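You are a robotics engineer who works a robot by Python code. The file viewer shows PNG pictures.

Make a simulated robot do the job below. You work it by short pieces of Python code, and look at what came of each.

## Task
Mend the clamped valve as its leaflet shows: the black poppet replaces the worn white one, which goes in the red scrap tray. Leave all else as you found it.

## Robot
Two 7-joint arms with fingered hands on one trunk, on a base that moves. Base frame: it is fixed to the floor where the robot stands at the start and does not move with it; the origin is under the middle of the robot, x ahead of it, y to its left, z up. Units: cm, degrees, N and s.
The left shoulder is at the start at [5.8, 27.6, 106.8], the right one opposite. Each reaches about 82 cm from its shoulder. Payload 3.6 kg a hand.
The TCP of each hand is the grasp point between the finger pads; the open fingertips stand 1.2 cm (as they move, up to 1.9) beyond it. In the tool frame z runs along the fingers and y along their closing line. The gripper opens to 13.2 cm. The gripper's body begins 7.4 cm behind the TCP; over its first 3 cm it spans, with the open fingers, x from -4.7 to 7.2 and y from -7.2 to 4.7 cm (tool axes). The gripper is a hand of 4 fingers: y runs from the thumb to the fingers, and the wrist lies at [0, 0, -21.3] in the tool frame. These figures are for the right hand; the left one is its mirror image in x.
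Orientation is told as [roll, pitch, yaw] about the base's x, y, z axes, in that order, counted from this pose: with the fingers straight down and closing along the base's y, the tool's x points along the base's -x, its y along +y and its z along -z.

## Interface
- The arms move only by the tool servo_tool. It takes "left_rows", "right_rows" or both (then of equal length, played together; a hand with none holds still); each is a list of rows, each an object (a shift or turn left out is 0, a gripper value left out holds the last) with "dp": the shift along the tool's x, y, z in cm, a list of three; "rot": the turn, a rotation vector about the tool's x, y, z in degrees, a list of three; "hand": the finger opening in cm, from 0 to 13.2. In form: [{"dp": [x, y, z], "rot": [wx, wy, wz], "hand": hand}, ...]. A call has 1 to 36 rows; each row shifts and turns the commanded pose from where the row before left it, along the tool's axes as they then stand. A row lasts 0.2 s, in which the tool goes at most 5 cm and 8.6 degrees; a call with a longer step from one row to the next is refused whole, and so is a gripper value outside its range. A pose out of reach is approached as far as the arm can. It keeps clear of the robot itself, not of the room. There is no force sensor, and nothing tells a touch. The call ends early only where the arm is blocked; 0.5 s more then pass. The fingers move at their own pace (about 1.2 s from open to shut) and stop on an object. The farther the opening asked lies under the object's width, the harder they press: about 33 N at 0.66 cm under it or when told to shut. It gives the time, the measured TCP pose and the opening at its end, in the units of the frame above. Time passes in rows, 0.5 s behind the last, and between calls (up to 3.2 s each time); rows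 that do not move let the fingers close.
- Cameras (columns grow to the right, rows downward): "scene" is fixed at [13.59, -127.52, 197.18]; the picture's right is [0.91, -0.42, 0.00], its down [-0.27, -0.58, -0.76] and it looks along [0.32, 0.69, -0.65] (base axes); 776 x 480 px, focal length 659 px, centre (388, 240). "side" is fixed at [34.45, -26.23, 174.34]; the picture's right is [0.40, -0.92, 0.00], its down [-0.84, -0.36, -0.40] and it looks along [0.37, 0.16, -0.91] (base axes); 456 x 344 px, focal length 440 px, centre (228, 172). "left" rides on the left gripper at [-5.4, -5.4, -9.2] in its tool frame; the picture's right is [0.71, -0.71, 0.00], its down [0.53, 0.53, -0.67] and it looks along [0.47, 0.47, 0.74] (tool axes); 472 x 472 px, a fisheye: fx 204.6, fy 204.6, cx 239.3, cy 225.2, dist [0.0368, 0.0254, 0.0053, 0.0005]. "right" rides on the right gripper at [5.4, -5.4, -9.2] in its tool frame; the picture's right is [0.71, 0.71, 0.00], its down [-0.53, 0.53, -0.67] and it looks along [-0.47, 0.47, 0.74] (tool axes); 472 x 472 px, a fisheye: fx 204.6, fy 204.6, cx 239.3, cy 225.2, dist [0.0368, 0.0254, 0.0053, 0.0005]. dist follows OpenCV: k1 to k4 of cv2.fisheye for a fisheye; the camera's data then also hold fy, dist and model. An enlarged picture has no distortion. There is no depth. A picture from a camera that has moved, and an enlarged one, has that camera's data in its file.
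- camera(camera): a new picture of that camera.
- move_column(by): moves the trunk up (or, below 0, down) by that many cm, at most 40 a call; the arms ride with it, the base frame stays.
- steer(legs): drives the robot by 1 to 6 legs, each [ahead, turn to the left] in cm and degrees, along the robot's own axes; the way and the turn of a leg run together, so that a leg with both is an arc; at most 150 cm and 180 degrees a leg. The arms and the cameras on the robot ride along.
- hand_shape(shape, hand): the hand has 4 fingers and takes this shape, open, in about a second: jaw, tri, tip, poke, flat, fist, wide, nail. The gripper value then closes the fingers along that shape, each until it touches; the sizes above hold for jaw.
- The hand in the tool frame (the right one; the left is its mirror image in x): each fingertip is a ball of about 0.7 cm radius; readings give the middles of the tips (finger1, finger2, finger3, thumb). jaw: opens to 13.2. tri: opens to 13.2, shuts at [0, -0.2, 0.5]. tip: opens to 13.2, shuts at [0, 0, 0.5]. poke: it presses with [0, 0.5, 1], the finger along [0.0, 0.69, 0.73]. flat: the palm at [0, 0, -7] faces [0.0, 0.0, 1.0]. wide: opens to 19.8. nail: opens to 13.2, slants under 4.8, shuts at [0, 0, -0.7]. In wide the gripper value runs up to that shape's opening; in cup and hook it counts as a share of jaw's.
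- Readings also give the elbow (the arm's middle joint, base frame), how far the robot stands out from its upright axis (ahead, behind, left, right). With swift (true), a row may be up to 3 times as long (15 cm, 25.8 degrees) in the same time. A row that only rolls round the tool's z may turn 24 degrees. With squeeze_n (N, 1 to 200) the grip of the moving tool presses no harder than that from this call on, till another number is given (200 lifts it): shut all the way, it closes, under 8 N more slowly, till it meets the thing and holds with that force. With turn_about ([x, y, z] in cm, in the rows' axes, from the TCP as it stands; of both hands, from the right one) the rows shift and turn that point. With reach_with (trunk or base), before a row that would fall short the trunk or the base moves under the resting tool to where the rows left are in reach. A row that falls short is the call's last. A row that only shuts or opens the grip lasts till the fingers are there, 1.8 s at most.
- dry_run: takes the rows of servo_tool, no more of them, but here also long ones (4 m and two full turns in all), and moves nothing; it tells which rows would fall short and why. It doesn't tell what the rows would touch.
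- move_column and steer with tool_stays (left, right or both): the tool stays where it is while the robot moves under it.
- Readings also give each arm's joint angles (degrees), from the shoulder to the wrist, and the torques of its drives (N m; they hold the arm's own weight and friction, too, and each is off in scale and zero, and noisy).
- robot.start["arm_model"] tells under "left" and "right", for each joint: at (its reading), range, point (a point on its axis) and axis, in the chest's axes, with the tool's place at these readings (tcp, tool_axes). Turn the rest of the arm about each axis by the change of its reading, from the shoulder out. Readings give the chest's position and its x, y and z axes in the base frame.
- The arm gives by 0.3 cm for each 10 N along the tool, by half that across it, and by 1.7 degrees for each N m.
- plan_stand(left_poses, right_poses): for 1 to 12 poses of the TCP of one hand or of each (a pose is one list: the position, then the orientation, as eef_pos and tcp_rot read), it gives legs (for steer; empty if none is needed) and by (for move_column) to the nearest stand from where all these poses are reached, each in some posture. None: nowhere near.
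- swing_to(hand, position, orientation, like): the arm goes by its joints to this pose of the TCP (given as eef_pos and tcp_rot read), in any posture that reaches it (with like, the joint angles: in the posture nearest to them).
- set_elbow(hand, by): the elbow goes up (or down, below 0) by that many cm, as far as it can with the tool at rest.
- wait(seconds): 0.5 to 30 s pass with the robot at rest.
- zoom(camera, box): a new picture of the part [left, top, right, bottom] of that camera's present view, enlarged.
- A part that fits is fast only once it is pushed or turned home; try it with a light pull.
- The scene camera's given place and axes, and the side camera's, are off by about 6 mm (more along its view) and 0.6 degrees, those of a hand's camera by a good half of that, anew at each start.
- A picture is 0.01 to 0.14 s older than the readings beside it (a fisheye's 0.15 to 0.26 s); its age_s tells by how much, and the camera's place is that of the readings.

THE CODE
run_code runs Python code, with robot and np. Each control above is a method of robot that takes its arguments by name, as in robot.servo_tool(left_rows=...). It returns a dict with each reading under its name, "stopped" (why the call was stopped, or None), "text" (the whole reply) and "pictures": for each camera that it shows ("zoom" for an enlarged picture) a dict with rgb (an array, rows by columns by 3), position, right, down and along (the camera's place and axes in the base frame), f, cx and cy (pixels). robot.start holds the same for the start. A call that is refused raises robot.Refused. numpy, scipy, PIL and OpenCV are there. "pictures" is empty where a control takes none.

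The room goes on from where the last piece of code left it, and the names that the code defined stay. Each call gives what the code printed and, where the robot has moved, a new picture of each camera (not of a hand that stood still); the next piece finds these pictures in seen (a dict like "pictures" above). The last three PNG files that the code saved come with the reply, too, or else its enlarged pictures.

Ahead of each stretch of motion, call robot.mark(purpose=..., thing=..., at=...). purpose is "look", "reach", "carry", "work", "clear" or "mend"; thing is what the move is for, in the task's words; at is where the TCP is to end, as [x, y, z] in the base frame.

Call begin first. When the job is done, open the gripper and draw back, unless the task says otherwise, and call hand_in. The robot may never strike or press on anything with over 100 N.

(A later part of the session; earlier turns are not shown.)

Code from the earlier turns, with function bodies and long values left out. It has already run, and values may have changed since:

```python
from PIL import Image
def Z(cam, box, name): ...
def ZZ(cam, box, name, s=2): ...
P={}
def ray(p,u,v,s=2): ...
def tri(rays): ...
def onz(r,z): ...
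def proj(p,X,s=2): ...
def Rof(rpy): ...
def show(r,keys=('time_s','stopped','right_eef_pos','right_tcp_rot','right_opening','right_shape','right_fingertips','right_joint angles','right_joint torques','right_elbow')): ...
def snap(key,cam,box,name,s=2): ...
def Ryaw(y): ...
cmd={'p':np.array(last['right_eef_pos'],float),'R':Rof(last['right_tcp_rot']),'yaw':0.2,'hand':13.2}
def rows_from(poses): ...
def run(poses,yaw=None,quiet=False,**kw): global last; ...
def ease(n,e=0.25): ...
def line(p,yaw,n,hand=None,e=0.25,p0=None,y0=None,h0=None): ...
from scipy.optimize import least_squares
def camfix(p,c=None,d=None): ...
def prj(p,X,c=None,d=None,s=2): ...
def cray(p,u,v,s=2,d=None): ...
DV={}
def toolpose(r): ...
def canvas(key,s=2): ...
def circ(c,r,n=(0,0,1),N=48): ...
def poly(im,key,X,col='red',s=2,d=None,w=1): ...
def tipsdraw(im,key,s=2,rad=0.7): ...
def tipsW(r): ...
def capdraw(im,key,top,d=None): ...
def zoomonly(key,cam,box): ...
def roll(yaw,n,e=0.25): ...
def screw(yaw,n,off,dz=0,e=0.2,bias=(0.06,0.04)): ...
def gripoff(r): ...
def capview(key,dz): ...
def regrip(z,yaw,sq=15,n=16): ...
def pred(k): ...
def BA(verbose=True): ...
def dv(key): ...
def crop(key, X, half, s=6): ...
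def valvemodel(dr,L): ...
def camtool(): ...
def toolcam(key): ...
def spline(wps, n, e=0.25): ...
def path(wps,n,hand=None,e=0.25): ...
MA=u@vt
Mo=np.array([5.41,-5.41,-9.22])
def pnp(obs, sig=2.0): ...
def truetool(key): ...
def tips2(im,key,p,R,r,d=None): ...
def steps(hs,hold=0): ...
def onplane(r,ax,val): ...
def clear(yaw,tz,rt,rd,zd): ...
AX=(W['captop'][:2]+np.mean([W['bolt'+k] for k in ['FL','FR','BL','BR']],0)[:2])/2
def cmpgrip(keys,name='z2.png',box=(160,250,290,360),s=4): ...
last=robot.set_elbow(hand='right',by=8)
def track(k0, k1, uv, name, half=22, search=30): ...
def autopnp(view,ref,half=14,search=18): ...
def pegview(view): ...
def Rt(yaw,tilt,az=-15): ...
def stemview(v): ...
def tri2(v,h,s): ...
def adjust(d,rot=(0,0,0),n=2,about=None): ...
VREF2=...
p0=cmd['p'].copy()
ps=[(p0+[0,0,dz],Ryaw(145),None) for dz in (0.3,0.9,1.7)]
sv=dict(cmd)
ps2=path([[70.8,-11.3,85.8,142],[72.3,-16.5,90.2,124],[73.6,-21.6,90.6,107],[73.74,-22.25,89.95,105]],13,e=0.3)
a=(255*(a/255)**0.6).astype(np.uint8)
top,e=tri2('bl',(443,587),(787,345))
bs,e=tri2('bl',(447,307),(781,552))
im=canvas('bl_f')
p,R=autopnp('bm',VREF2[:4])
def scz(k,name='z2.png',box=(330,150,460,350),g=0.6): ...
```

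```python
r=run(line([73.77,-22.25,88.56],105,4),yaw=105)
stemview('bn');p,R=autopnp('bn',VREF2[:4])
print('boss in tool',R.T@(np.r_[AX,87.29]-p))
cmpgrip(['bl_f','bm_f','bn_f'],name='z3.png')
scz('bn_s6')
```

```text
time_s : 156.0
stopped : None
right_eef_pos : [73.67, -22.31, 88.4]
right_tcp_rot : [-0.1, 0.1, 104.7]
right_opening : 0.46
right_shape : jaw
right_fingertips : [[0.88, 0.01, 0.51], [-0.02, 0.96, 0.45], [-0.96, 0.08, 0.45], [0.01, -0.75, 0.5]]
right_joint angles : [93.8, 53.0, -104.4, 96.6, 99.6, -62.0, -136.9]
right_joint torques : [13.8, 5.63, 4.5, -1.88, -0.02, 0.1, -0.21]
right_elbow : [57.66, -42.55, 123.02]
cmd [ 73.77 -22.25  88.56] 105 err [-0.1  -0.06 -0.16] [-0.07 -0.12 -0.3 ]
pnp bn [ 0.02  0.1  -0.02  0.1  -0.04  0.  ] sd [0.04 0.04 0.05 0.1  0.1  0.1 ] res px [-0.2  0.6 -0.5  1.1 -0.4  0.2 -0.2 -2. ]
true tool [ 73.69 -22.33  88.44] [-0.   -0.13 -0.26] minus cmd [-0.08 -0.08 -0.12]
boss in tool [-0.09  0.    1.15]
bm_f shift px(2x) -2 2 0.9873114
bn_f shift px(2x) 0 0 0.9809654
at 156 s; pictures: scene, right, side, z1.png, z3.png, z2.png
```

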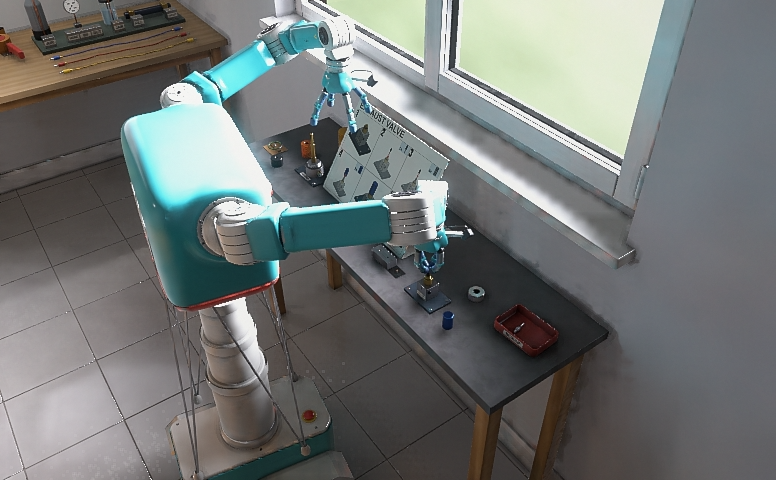

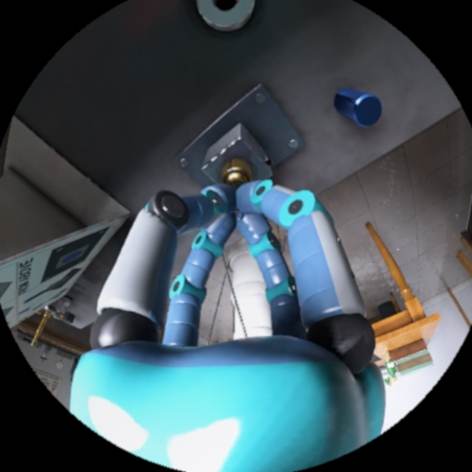

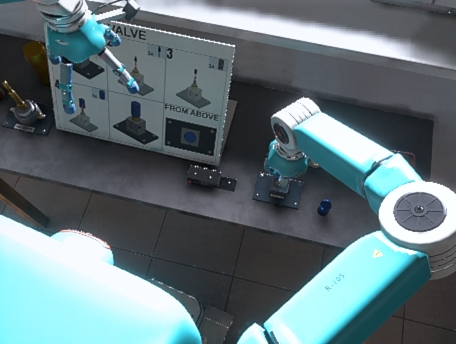

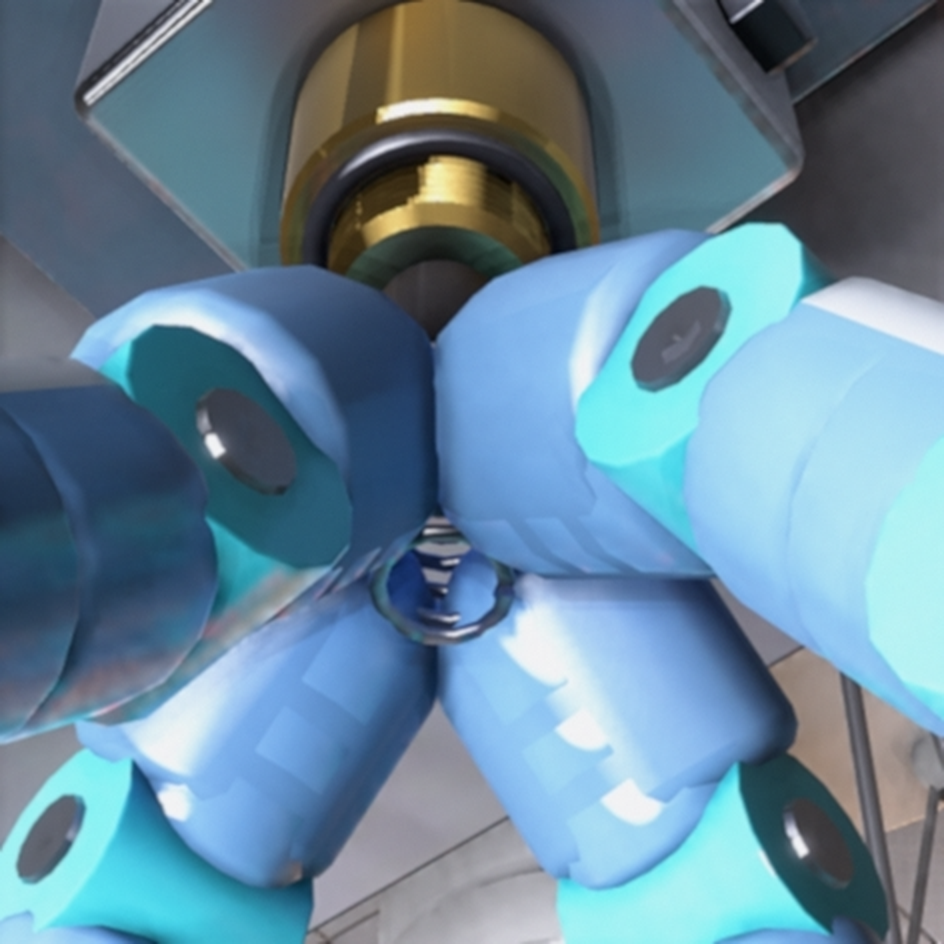

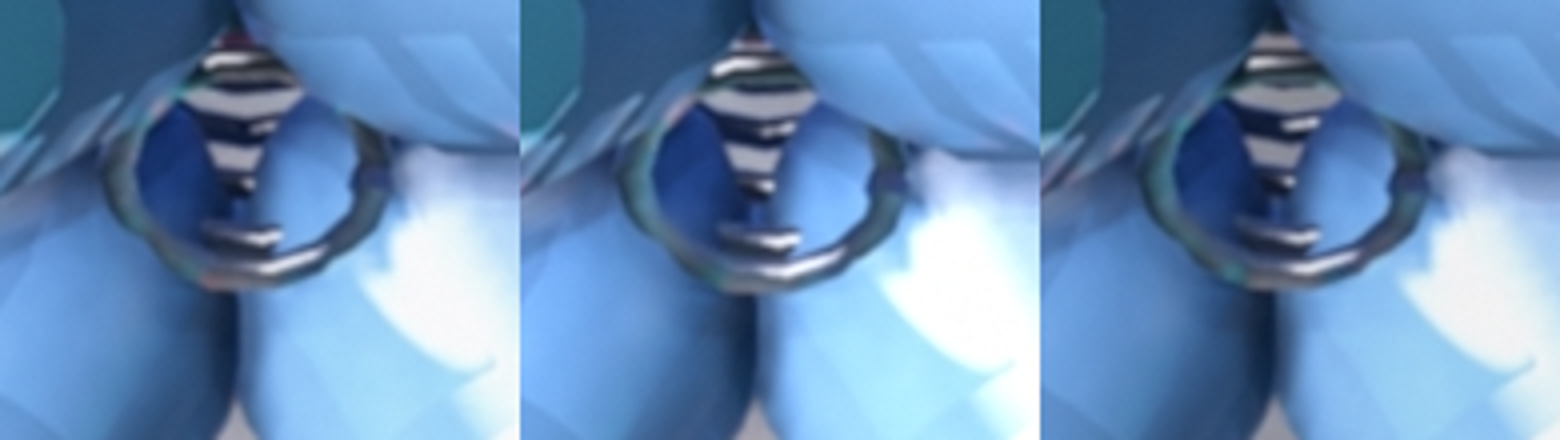

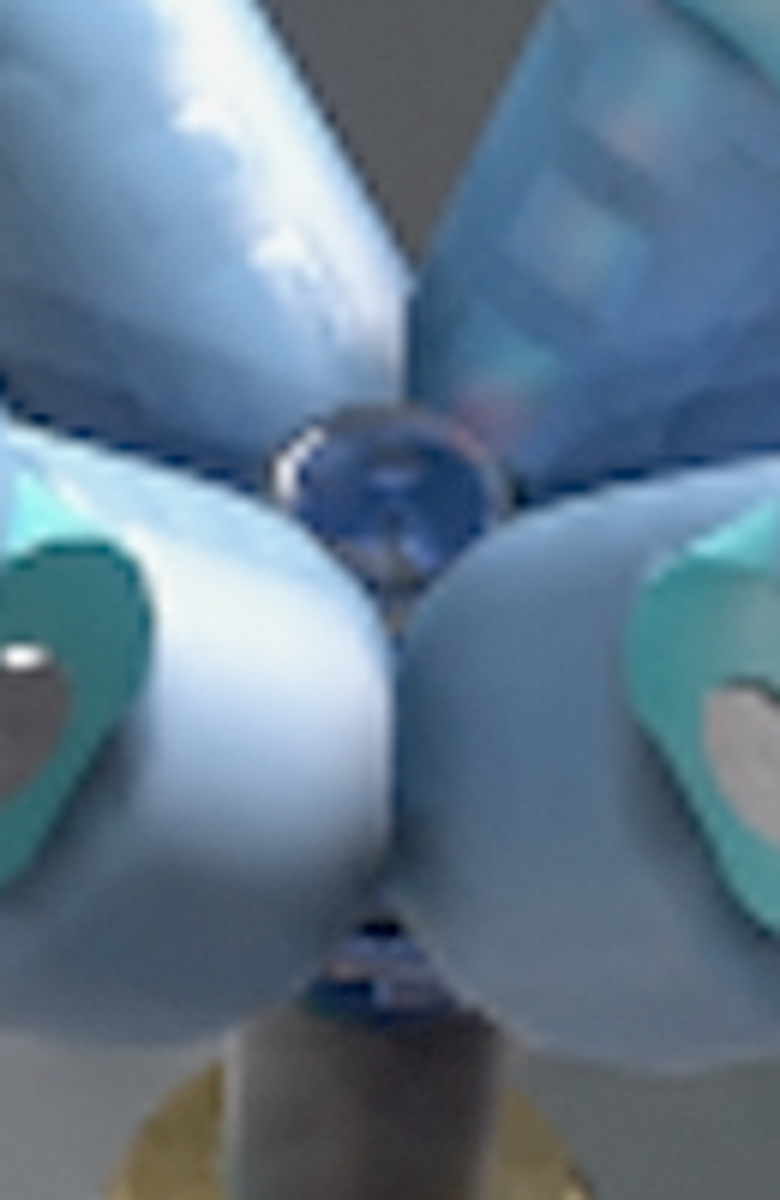

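```python
robot.mark(purpose='clear',thing='spring',at=[73.7,-22.3,91.0])
r=run(steps([1.6]),squeeze_n=200)
stemview('bo');p,R=autopnp('bo',VREF2[:4])
scz('bo_s6')
```

```text
time_s : 157.3
stopped : None
right_eef_pos : [73.67, -22.33, 88.39]
right_tcp_rot : [-0.1, 0.1, 104.7]
right_opening : 1.53
right_shape : jaw
right_fingertips : [[1.4, -0.02, 0.49], [-0.06, 1.48, 0.44], [-1.43, 0.0, 0.46], [-0.01, -1.38, 0.52]]
right_joint angles : [93.8, 53.0, -104.4, 96.6, 99.6, -62.0, -136.9]
right_joint torques : [13.37, 5.88, 4.76, -1.92, -0.04, 0.12, -0.23]
right_elbow : [57.66, -42.55, 123.02]
cmd [ 73.77 -22.25  88.56] 105 err [-0.1  -0.08 -0.17] [-0.07 -0.12 -0.3 ]
pnp bo [ 0.02  0.1  -0.03  0.1  -0.03 -0.  ] sd [0.04 0.04 0.05 0.1  0.1  0.1 ] res px [ 0.   0.2 -0.7  0.8  0.1  0.1 -0.6 -1.1]
true tool [ 73.68 -22.34  88.43] [-0.02 -0.12 -0.27] minus cmd [-0.09 -0.09 -0.13]
at 157 s; pictures: scene, right, side, z1.png, z2.png
```

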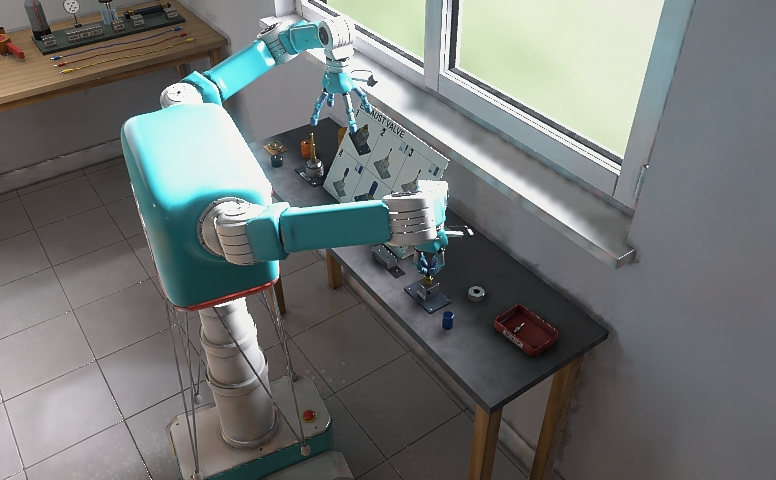

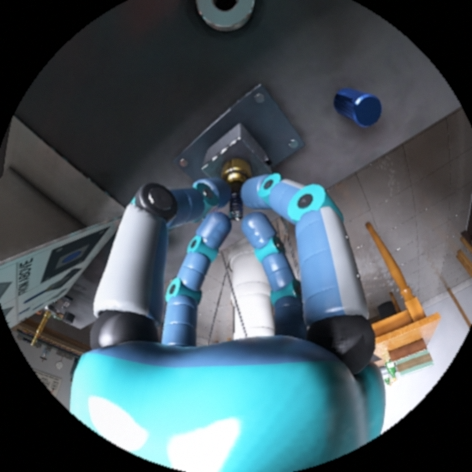

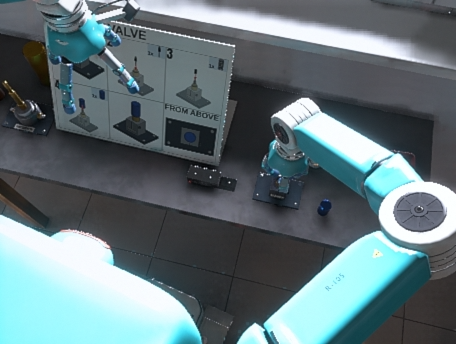

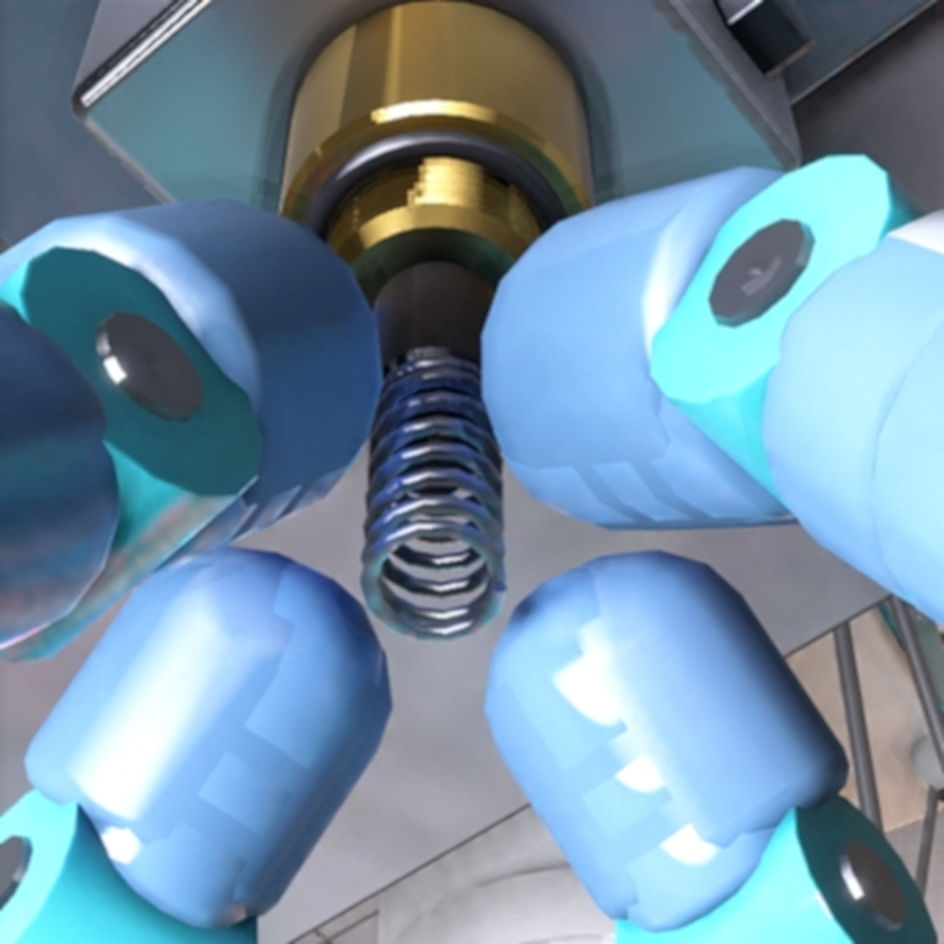

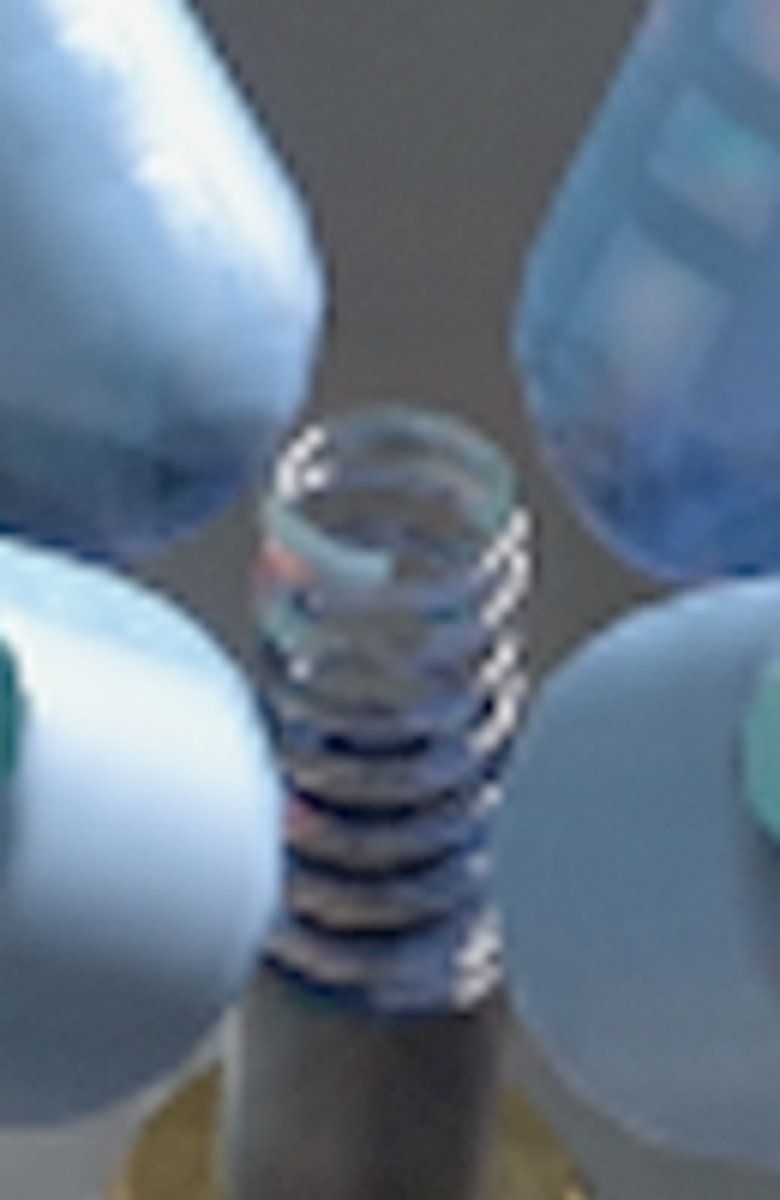

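```python
zoomonly('bo_c','right',[325,75,395,145]);zoomonly('bo_sc','scene',[430,305,470,335])
CAP=np.array([73.28,-33.43,82.17])
im=canvas('bo_c');
for z in (0,-4.05): poly(im,'bo_c',circ(CAP+[0,0,z],1.3),'lime',d=DV['bo'])
im.save('z1.png')
im=canvas('bo_sc');
for z in (0,-4.05): poly(im,'bo_sc',circ(CAP+[0,0,z],1.3),'lime')
im.save('z2.png')
```

```text
at 157 s; pictures: z1.png, z2.png
```

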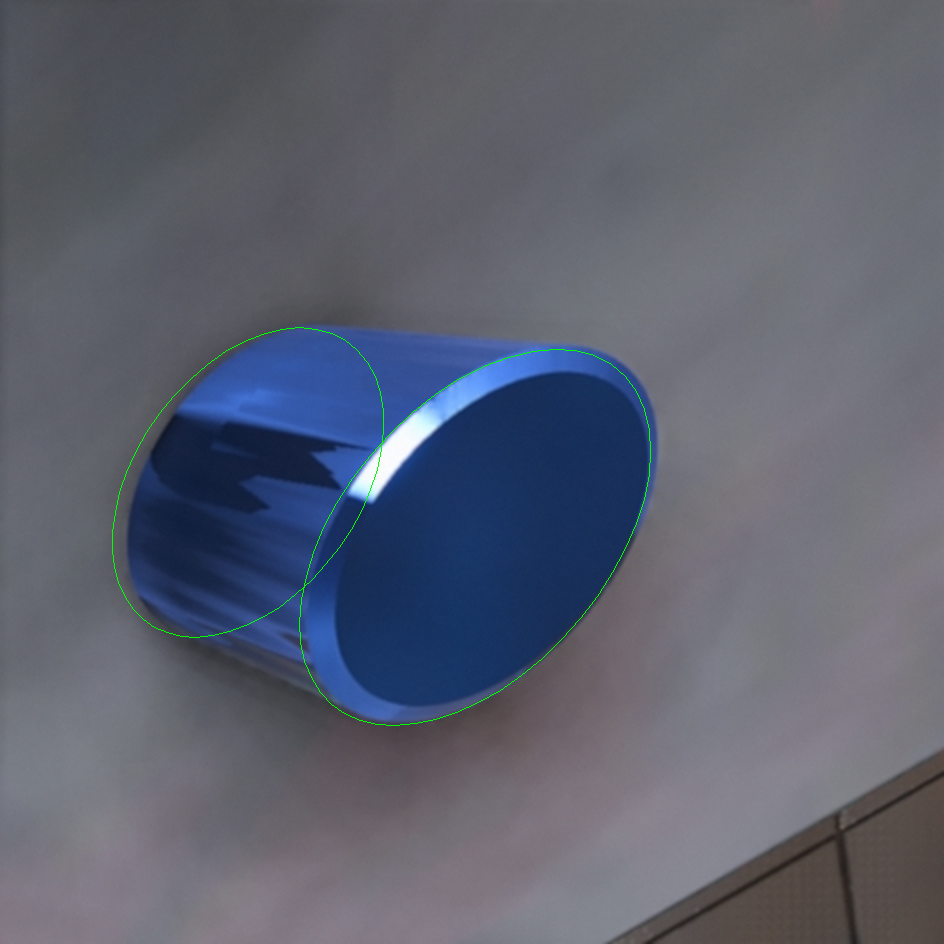

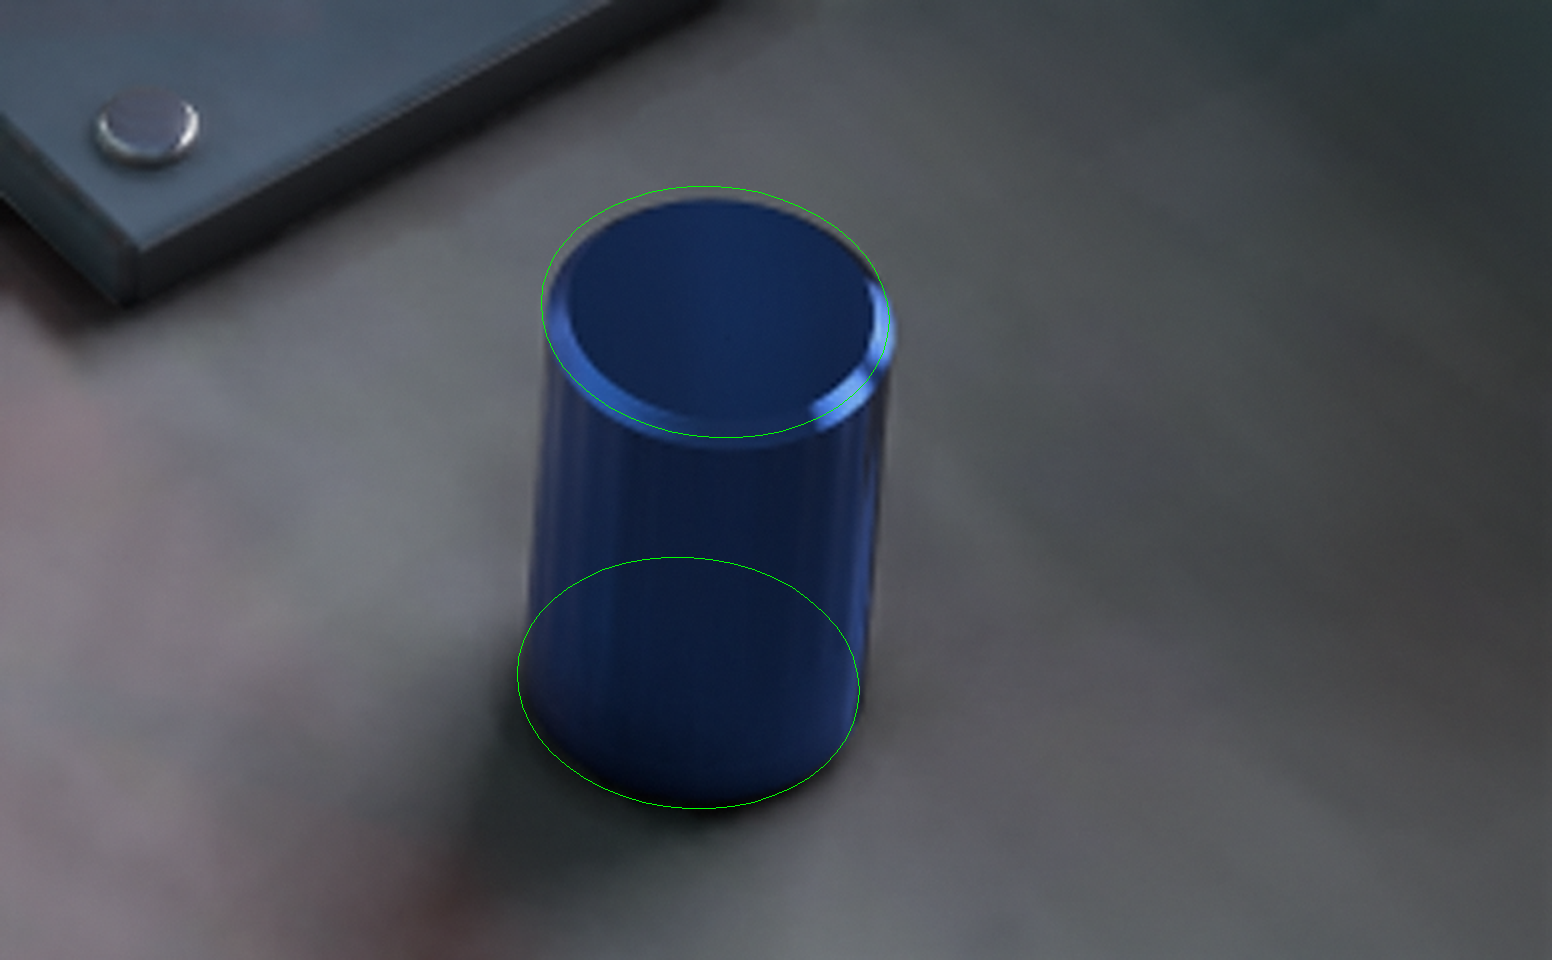

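```python
p0=cmd['p'].copy()
ps=[(p0+[0,0,0.6],Ryaw(105),2.4),(p0+[0,0,1.6],Ryaw(105),3.2)]
sv=dict(cmd);cmd['p']=ps[-1][0].copy();cmd['hand']=3.8
ps2=path([[73.75,-23.2,91.2,105.5],[73.6,-29.5,89.5,108],[73.52,-33.0,85.6,110],[73.50,-33.45,83.0,110],[73.50,-33.45,81.2,110]],13,hand=3.8,e=0.3)
cmd.update(sv)
for q,_,h in ps+ps2: print(q.round(2),h)
d=robot.dry_run(right_rows=rows_from(ps+ps2));print(d['text'])
robot.mark(purpose='reach',thing='blue cap',at=[73.48,-33.45,81.1])
r=run(ps+ps2,yaw=110)
zoomonly('bp_f','right',[180,140,300,260]);canvas('bp_f').save('z1.png')
zoomonly('bp_s6','scene',[408,250,448,285]);canvas('bp_s6').crop((500,200,1100,900)).save('z2.png')
```

```text
[ 73.77 -22.25  89.16] 2.4
[ 73.77 -22.25  90.16] 3.2
[ 73.76 -22.55  90.63] 3.8
[ 73.75 -23.18  91.2 ] 3.8
[ 73.72 -24.35  91.1 ] 3.8
[ 73.68 -26.08  90.74] 3.8
[ 73.64 -27.86  90.19] 3.8
[ 73.6  -29.41  89.54] 3.8
[ 73.57 -30.79  88.64] 3.8
[ 73.54 -32.06  87.32] 3.8
[ 73.52 -32.92  85.82] 3.8
[ 73.5  -33.35  84.13] 3.8
[ 73.5  -33.45  82.67] 3.8
[ 73.5  -33.45  81.71] 3.8
[ 73.5  -33.45  81.2 ] 3.8
every row is in reach
right fingertips at the last pose, as now bent (base frame): [[73.9, -34.8, 80.5], [72.0, -34.0, 80.5], [73.0, -32.2, 80.5], [74.7, -33.0, 80.5]]
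time_s : 160.7
stopped : None
right_eef_pos : [73.35, -33.51, 80.98]
right_tcp_rot : [0.1, 0.0, 109.7]
right_opening : 3.83
right_shape : jaw
right_fingertips : [[2.45, 0.03, 0.49], [-0.08, 2.66, 0.49], [-2.66, 0.01, 0.48], [-0.09, -2.61, 0.48]]
right_joint angles : [82.3, 60.8, -108.2, 91.3, 95.7, -53.2, -155.5]
right_joint torques : [12.62, 7.04, 4.18, -1.01, -0.1, 0.08, -0.14]
right_elbow : [54.45, -47.53, 119.49]
cmd [ 73.5  -33.45  81.2 ] 110 err [-0.15 -0.06 -0.22] [-0.03  0.09 -0.3 ]
at 161 s; pictures: scene, right, side, z1.png, z2.png
```

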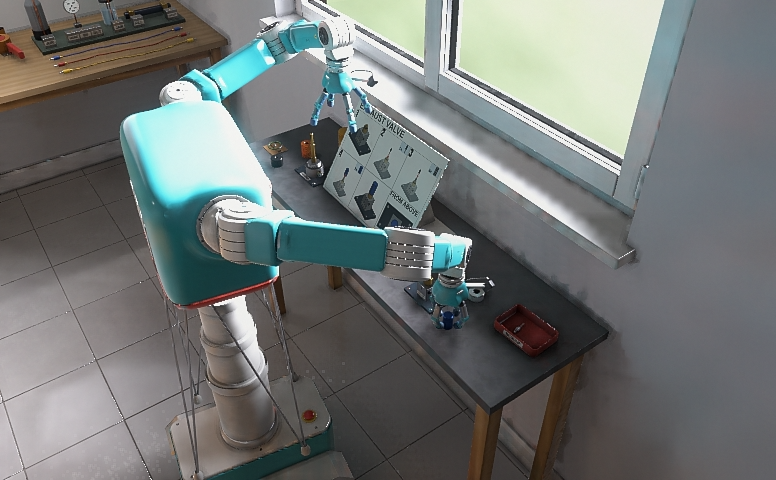

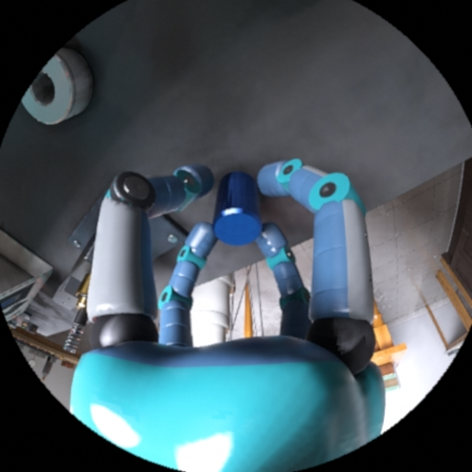

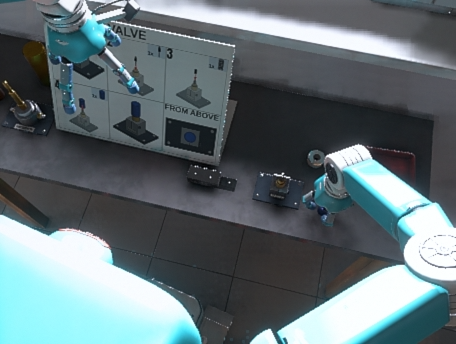

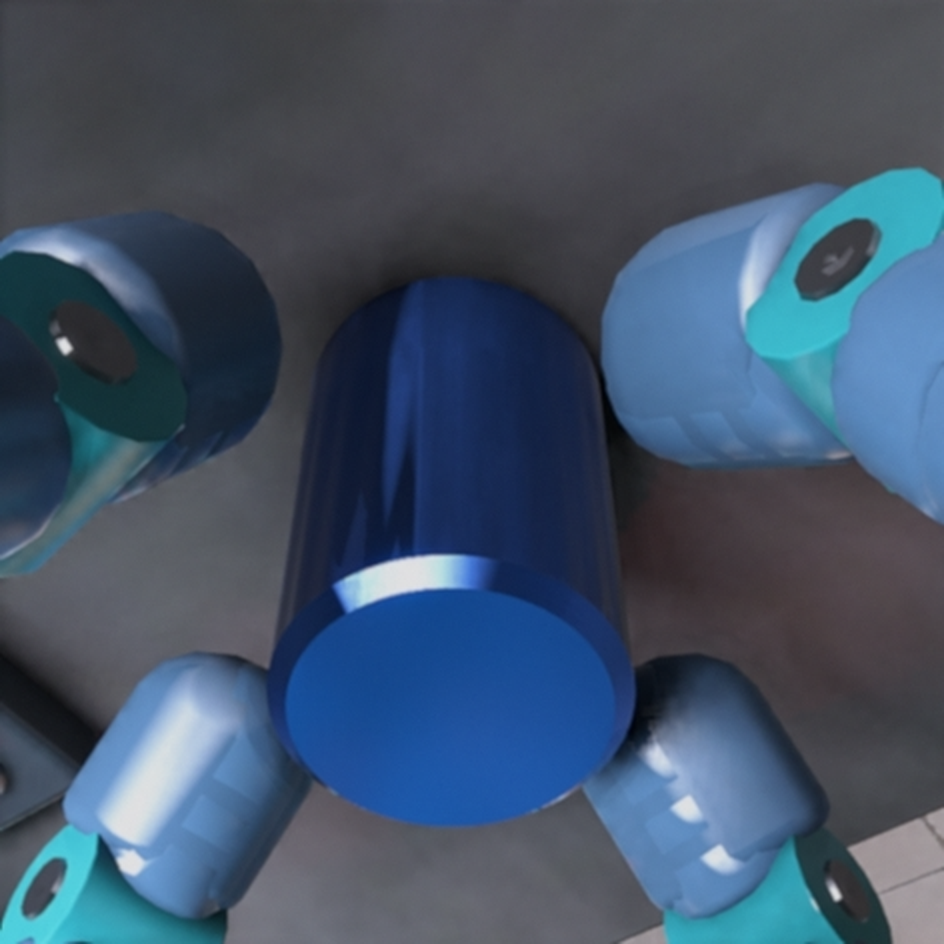

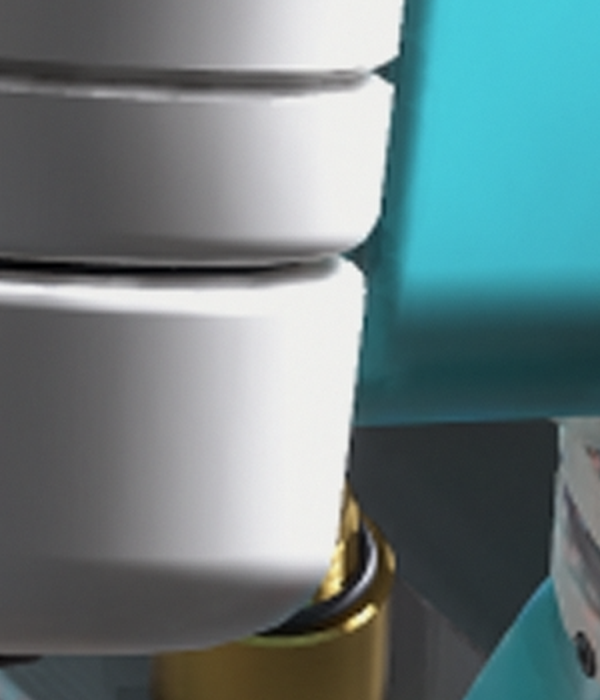

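```python
def cappts(key):
    pass
def capfit(key,toppts,botpts,sidepts=(),verbose=True,H=4.0):
    # fit cap pose in tool frame: top centre (3) + tilt (2)
    pc=toolcam(key)
    def model(x):
        ax=np.array([x[3],x[4],1.]);ax/=np.linalg.norm(ax);e1=np.cross([0,1,0],ax);e1/=np.linalg.norm(e1);e2=np.cross(ax,e1)
        t=np.linspace(0,2*np.pi,721)
        C=lambda c,r: c+r*(np.outer(np.cos(t),e1)+np.outer(np.sin(t),e2))
        return C(x[:3],1.13),C(x[:3]+ax*H,1.3),ax
    def pj(X):
        d=X-Mo;c=d@MA
        return np.c_[(c[:,0]/c[:,2]*pc['f']+pc['cx']+0.5)*2-0.5,(c[:,1]/c[:,2]*pc['f']+pc['cy']+0.5)*2-0.5]
    return model,pj
print(Mo,MA)
q=onplane(cray(P['bp_f'],451,703),2,82.17);print(q, Ryaw(110).T@(q-np.array(last['right_eef_pos'])))
```

```text
[ 5.41 -5.41 -9.22] [[ 0.71 -0.53 -0.47]
 [ 0.71  0.53  0.47]
 [ 0.   -0.67  0.74]]
[ 73.32 -33.47  82.17] [-0.05  0.01 -1.19]
at 161 s; pictures: none, as the robot has not moved
```

```python
q=cmd['p']+[0.09,0.07,0.03]
r=run([(q,cmd['R'].copy(),None),(q,cmd['R'].copy(),0.0)],squeeze_n=15)
print(gripoff(r))
zoomonly('bq_f','right',[180,140,300,260]);canvas('bq_f').save('z1.png')
```

```text
time_s : 162.4
stopped : None
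right_eef_pos : [73.61, -33.52, 80.93]
right_tcp_rot : [0.1, 0.0, 109.6]
right_opening : 2.06
right_shape : jaw
right_fingertips : [[1.62, -0.04, 0.45], [0.0, 1.72, 0.55], [-1.63, -0.03, 0.48], [-0.02, -1.47, 0.43]]
right_joint angles : [82.3, 60.5, -108.0, 90.9, 95.9, -53.4, -155.6]
right_joint torques : [12.75, 6.17, 4.5, -1.34, -0.04, 0.1, -0.17]
right_elbow : [54.79, -47.26, 119.23]
cmd [ 73.59 -33.38  81.23] 110 err [ 0.02 -0.14 -0.3 ] [-0.03  0.09 -0.4 ]
(np.float64(-0.004999999999999893), np.float64(0.125))
at 162 s; pictures: scene, right, side, z1.png
```

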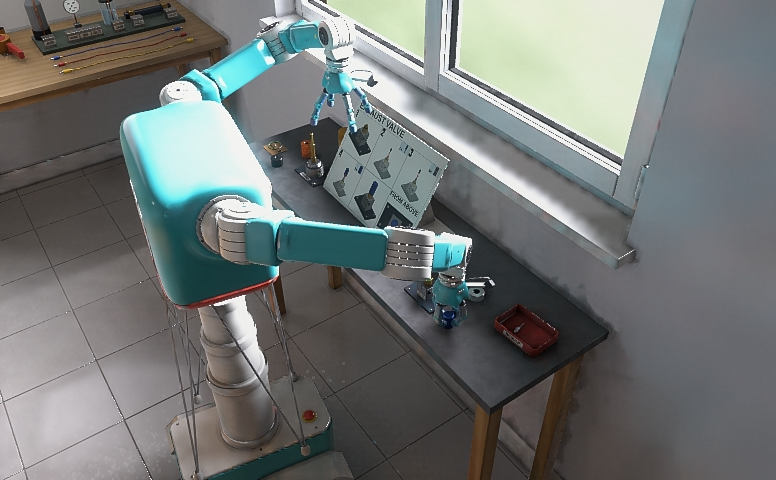

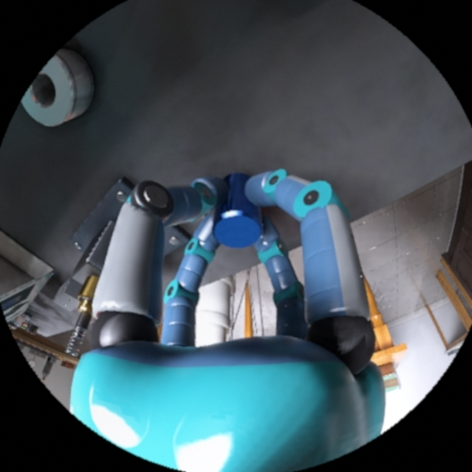

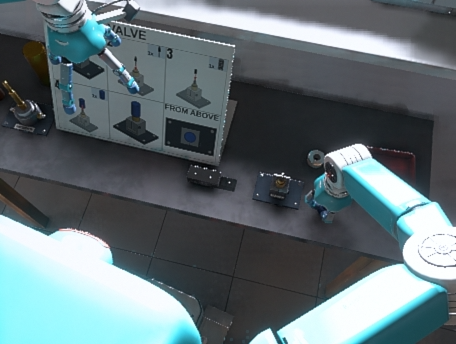

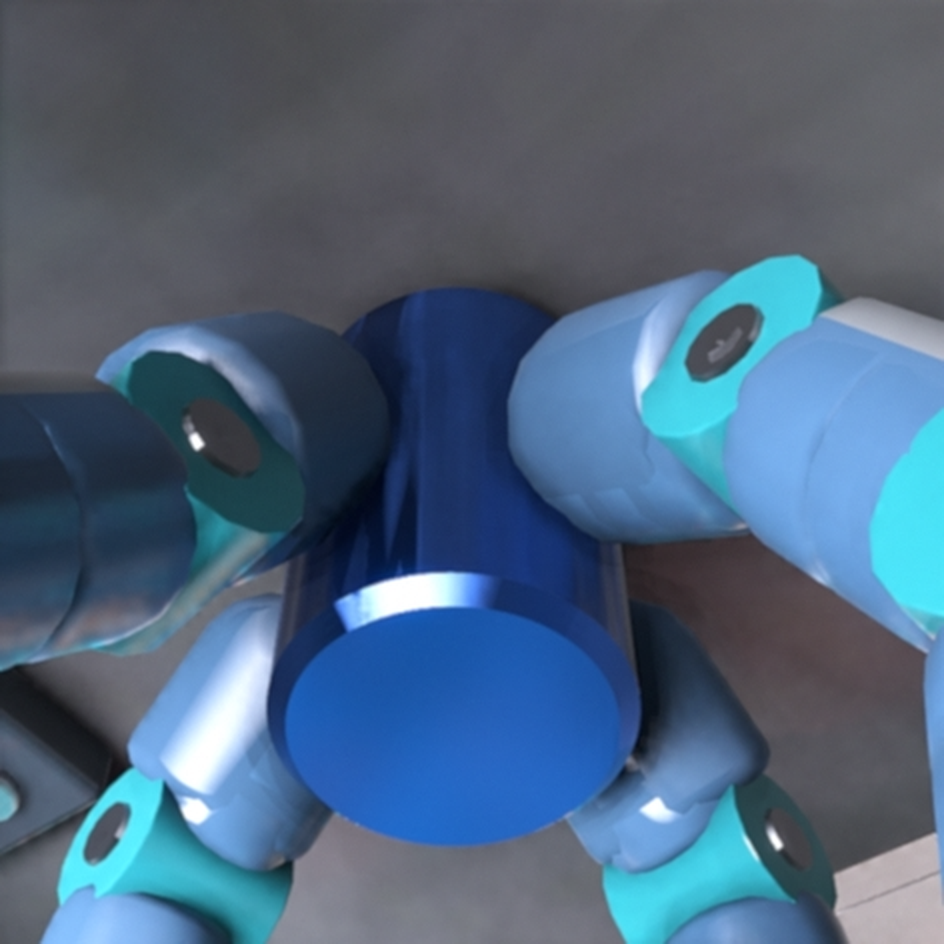

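```python
off=np.array([0,0.125,0])
tgt=np.r_[AX+[0.09,0.03],92.1]-Ryaw(105)@off
print(tgt)
ps=path([[73.6,-33.3,84.5,110],[73.65,-31.5,89.8,109],[73.75,-27.3,93.2,107],[tgt[0],tgt[1]-0.7,93.2,105.3],[*tgt,105]],15,e=0.3)
for q,_,h in ps: print(q.round(2))
robot.mark(purpose='carry',thing='blue cap',at=[73.78,-22.21,88.3])
r=run(ps,yaw=105)
def capv(v):
    zoomonly(v+'_f','right',[195,160,285,250]);zoomonly(v+'_v','right',[165,95,320,220]);zoomonly(v+'_s6','scene',[408,250,448,285]);zoomonly(v+'_g','right',[180,140,300,260])
    canvas(v+'_g').save('z1.png');canvas(v+'_s6').crop((450,0,1150,960)).save('z2.png')
capv('br');p,R=autopnp('br',VREF2[:4]);print('neck in tool',R.T@(np.r_[AX,85.61]-p))
```

```text
[ 73.87 -22.18  92.1 ]
[ 73.59 -33.38  81.7 ]
[ 73.59 -33.36  82.57]
[ 73.6  -33.33  83.82]
[ 73.6  -33.2   85.42]
[ 73.62 -32.74  87.16]
[ 73.64 -32.06  88.79]
[ 73.66 -31.26  90.17]
[ 73.68 -30.14  91.57]
[ 73.72 -28.73  92.74]
[ 73.75 -27.24  93.2 ]
[ 73.81 -25.51  93.2 ]
[ 73.86 -23.84  93.2 ]
[ 73.87 -22.86  93.2 ]
[ 73.87 -22.39  92.6 ]
[ 73.87 -22.18  92.1 ]
time_s : 166.0
stopped : None
right_eef_pos : [73.76, -22.27, 91.93]
right_tcp_rot : [0.2, 0.0, 105.0]
right_opening : 2.06
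right_shape : jaw
right_fingertips : [[1.62, -0.04, 0.45], [0.0, 1.72, 0.55], [-1.63, -0.03, 0.48], [-0.02, -1.47, 0.43]]
right_joint angles : [95.7, 54.3, -102.6, 97.1, 101.8, -65.2, -137.9]
right_joint torques : [13.18, 5.4, 4.98, -2.06, -0.07, 0.16, -0.13]
right_elbow : [56.75, -42.79, 125.13]
cmd [ 73.87 -22.18  92.1 ] 105 err [-0.11 -0.09 -0.17] [-0.05  0.19 -0.  ]
pnp br [-0.07 -0.04  0.01 -0.03  0.07  0.04] sd [0.04 0.04 0.05 0.1  0.1  0.1 ] res px [ 0.8  0.6  0.8  0.3  0.1  1.  -0.8 -1.4]
true tool [ 73.73 -22.26  91.9 ] [-0.1   0.22 -0.12] minus cmd [-0.14 -0.08 -0.2 ]
neck in tool [-0.04  0.04  6.29]
at 166 s; pictures: scene, right, side, z1.png, z2.png
```

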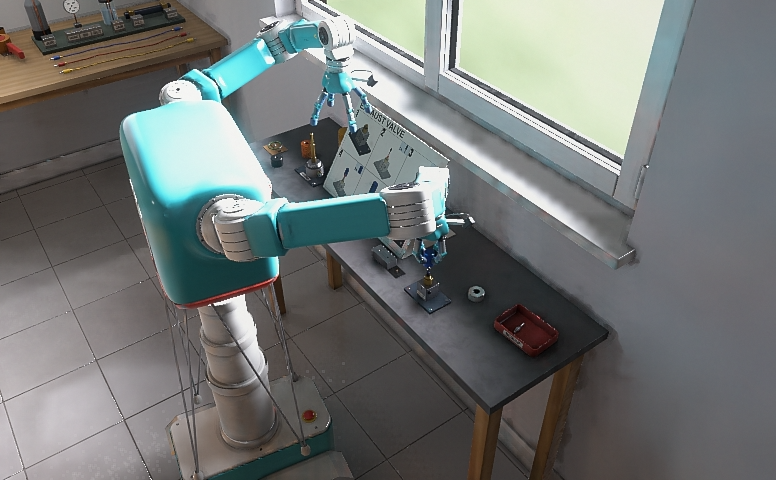

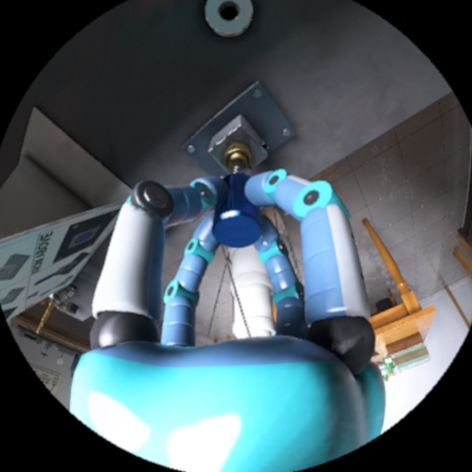

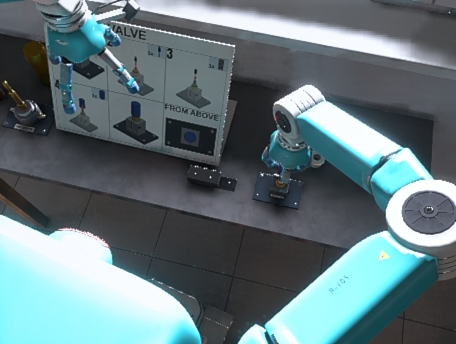

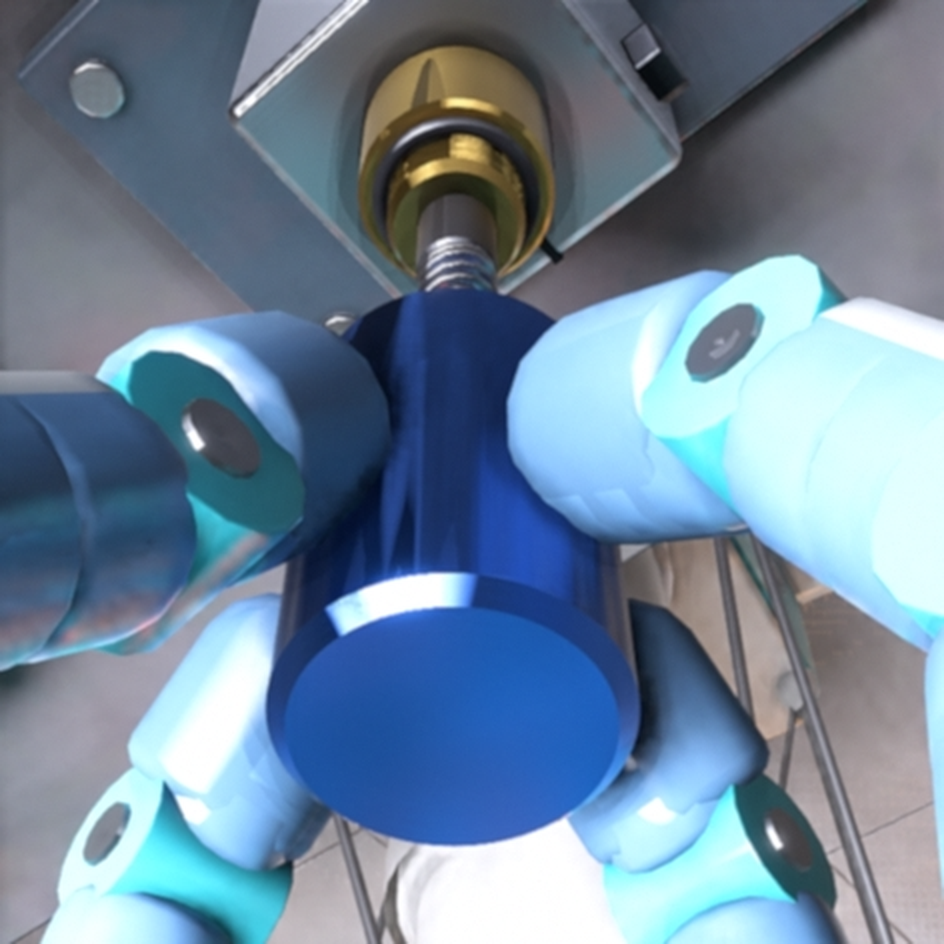

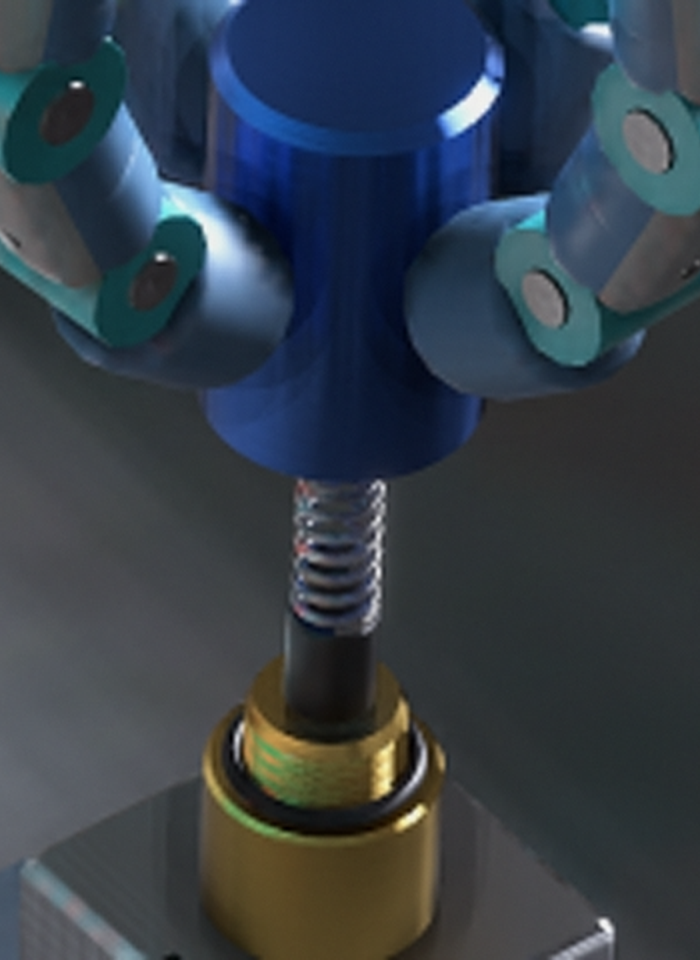

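```python
def capfit(v,obs,x0,H=4.0):
    t=np.linspace(0,2*np.pi,1441)
    def model(x):
        ax=np.array([x[3],x[4],-1.]);ax/=np.linalg.norm(ax);e1=np.cross([0,1,0],ax);e1/=np.linalg.norm(e1);e2=np.cross(ax,e1)
        C=lambda c,r: c+r*(np.outer(np.cos(t),e1)+np.outer(np.sin(t),e2))
        return {'t':C(x[:3],1.13),'b':C(x[:3]+ax*x[5],1.3)},ax
    def f(x):
        M,ax=model(x);res=[]
        for k,w,u,vv in obs:
            key=v+'_'+k;q=prj(P[key],M[w],d=DV[v] if P[key]['cam']=='right' else None)
            i=np.linalg.norm(q-[u,vv],axis=1).argmin();tg=q[(i+1)%1440]-q[(i-1)%1440];n=np.array([-tg[1],tg[0]])/np.linalg.norm(tg)
            res.append(n@(q[i]-[u,vv]))
        return np.r_[res,(x[5]-H)*30]
    s=least_squares(f,np.r_[x0,0,0,H],diff_step=None,x_scale=0.1);M,ax=model(s.x)
    print('top',s.x[:3].round(3),'bottom',(s.x[:3]+ax*s.x[5]).round(3),'H',s.x[5].round(2),'res',f(s.x).round(1))
    return s.x[:3],s.x[:3]+ax*s.x[5],M
obs=[('g','t',286,722),('g','t',618,726),('g','t',453,607),('g','t',453,845),('g','b',458,289),('g','b',350,328),('g','b',555,318),
     ('s6','t',678,42),('s6','t',937,50),('s6','t',808,135),('s6','b',654,400),('s6','b',932,412),('s6','b',792,481)]
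ct,cb,M=capfit('br',obs,[73.63,-22.28,93.15])
print('in tool',R.T@(ct-p),R.T@(cb-p))
im=canvas('br_g')
for w in M: poly(im,'br_g',M[w],'lime',d=DV['br'])
poly(im,'br_g',circ(np.r_[AX,85.61],0.62),'red',d=DV['br']);poly(im,'br_g',circ(np.r_[AX,84.85],1.1),'red',d=DV['br']);im.save('z1.png')
im=canvas('br_s6')
for w in M: poly(im,'br_s6',M[w],'lime')
poly(im,'br_s6',circ(np.r_[AX,85.61],0.62),'red');poly(im,'br_s6',circ(np.r_[AX,84.85],1.1),'red');im.crop((450,0,1150,960)).save('z2.png')
```

```text
top [ 73.68 -22.27  93.31] bottom [ 73.67 -22.28  89.39] H 3.93 res [ 2.9  0.   0.1  2.2 -1.4 -0.9  1.4  0.5  1.1  3.7 -3.2 -1.5  1.6 -2.2]
in tool [ 0.    0.06 -1.41] [0.01 0.06 2.51]
at 166 s; pictures: z1.png, z2.png
```

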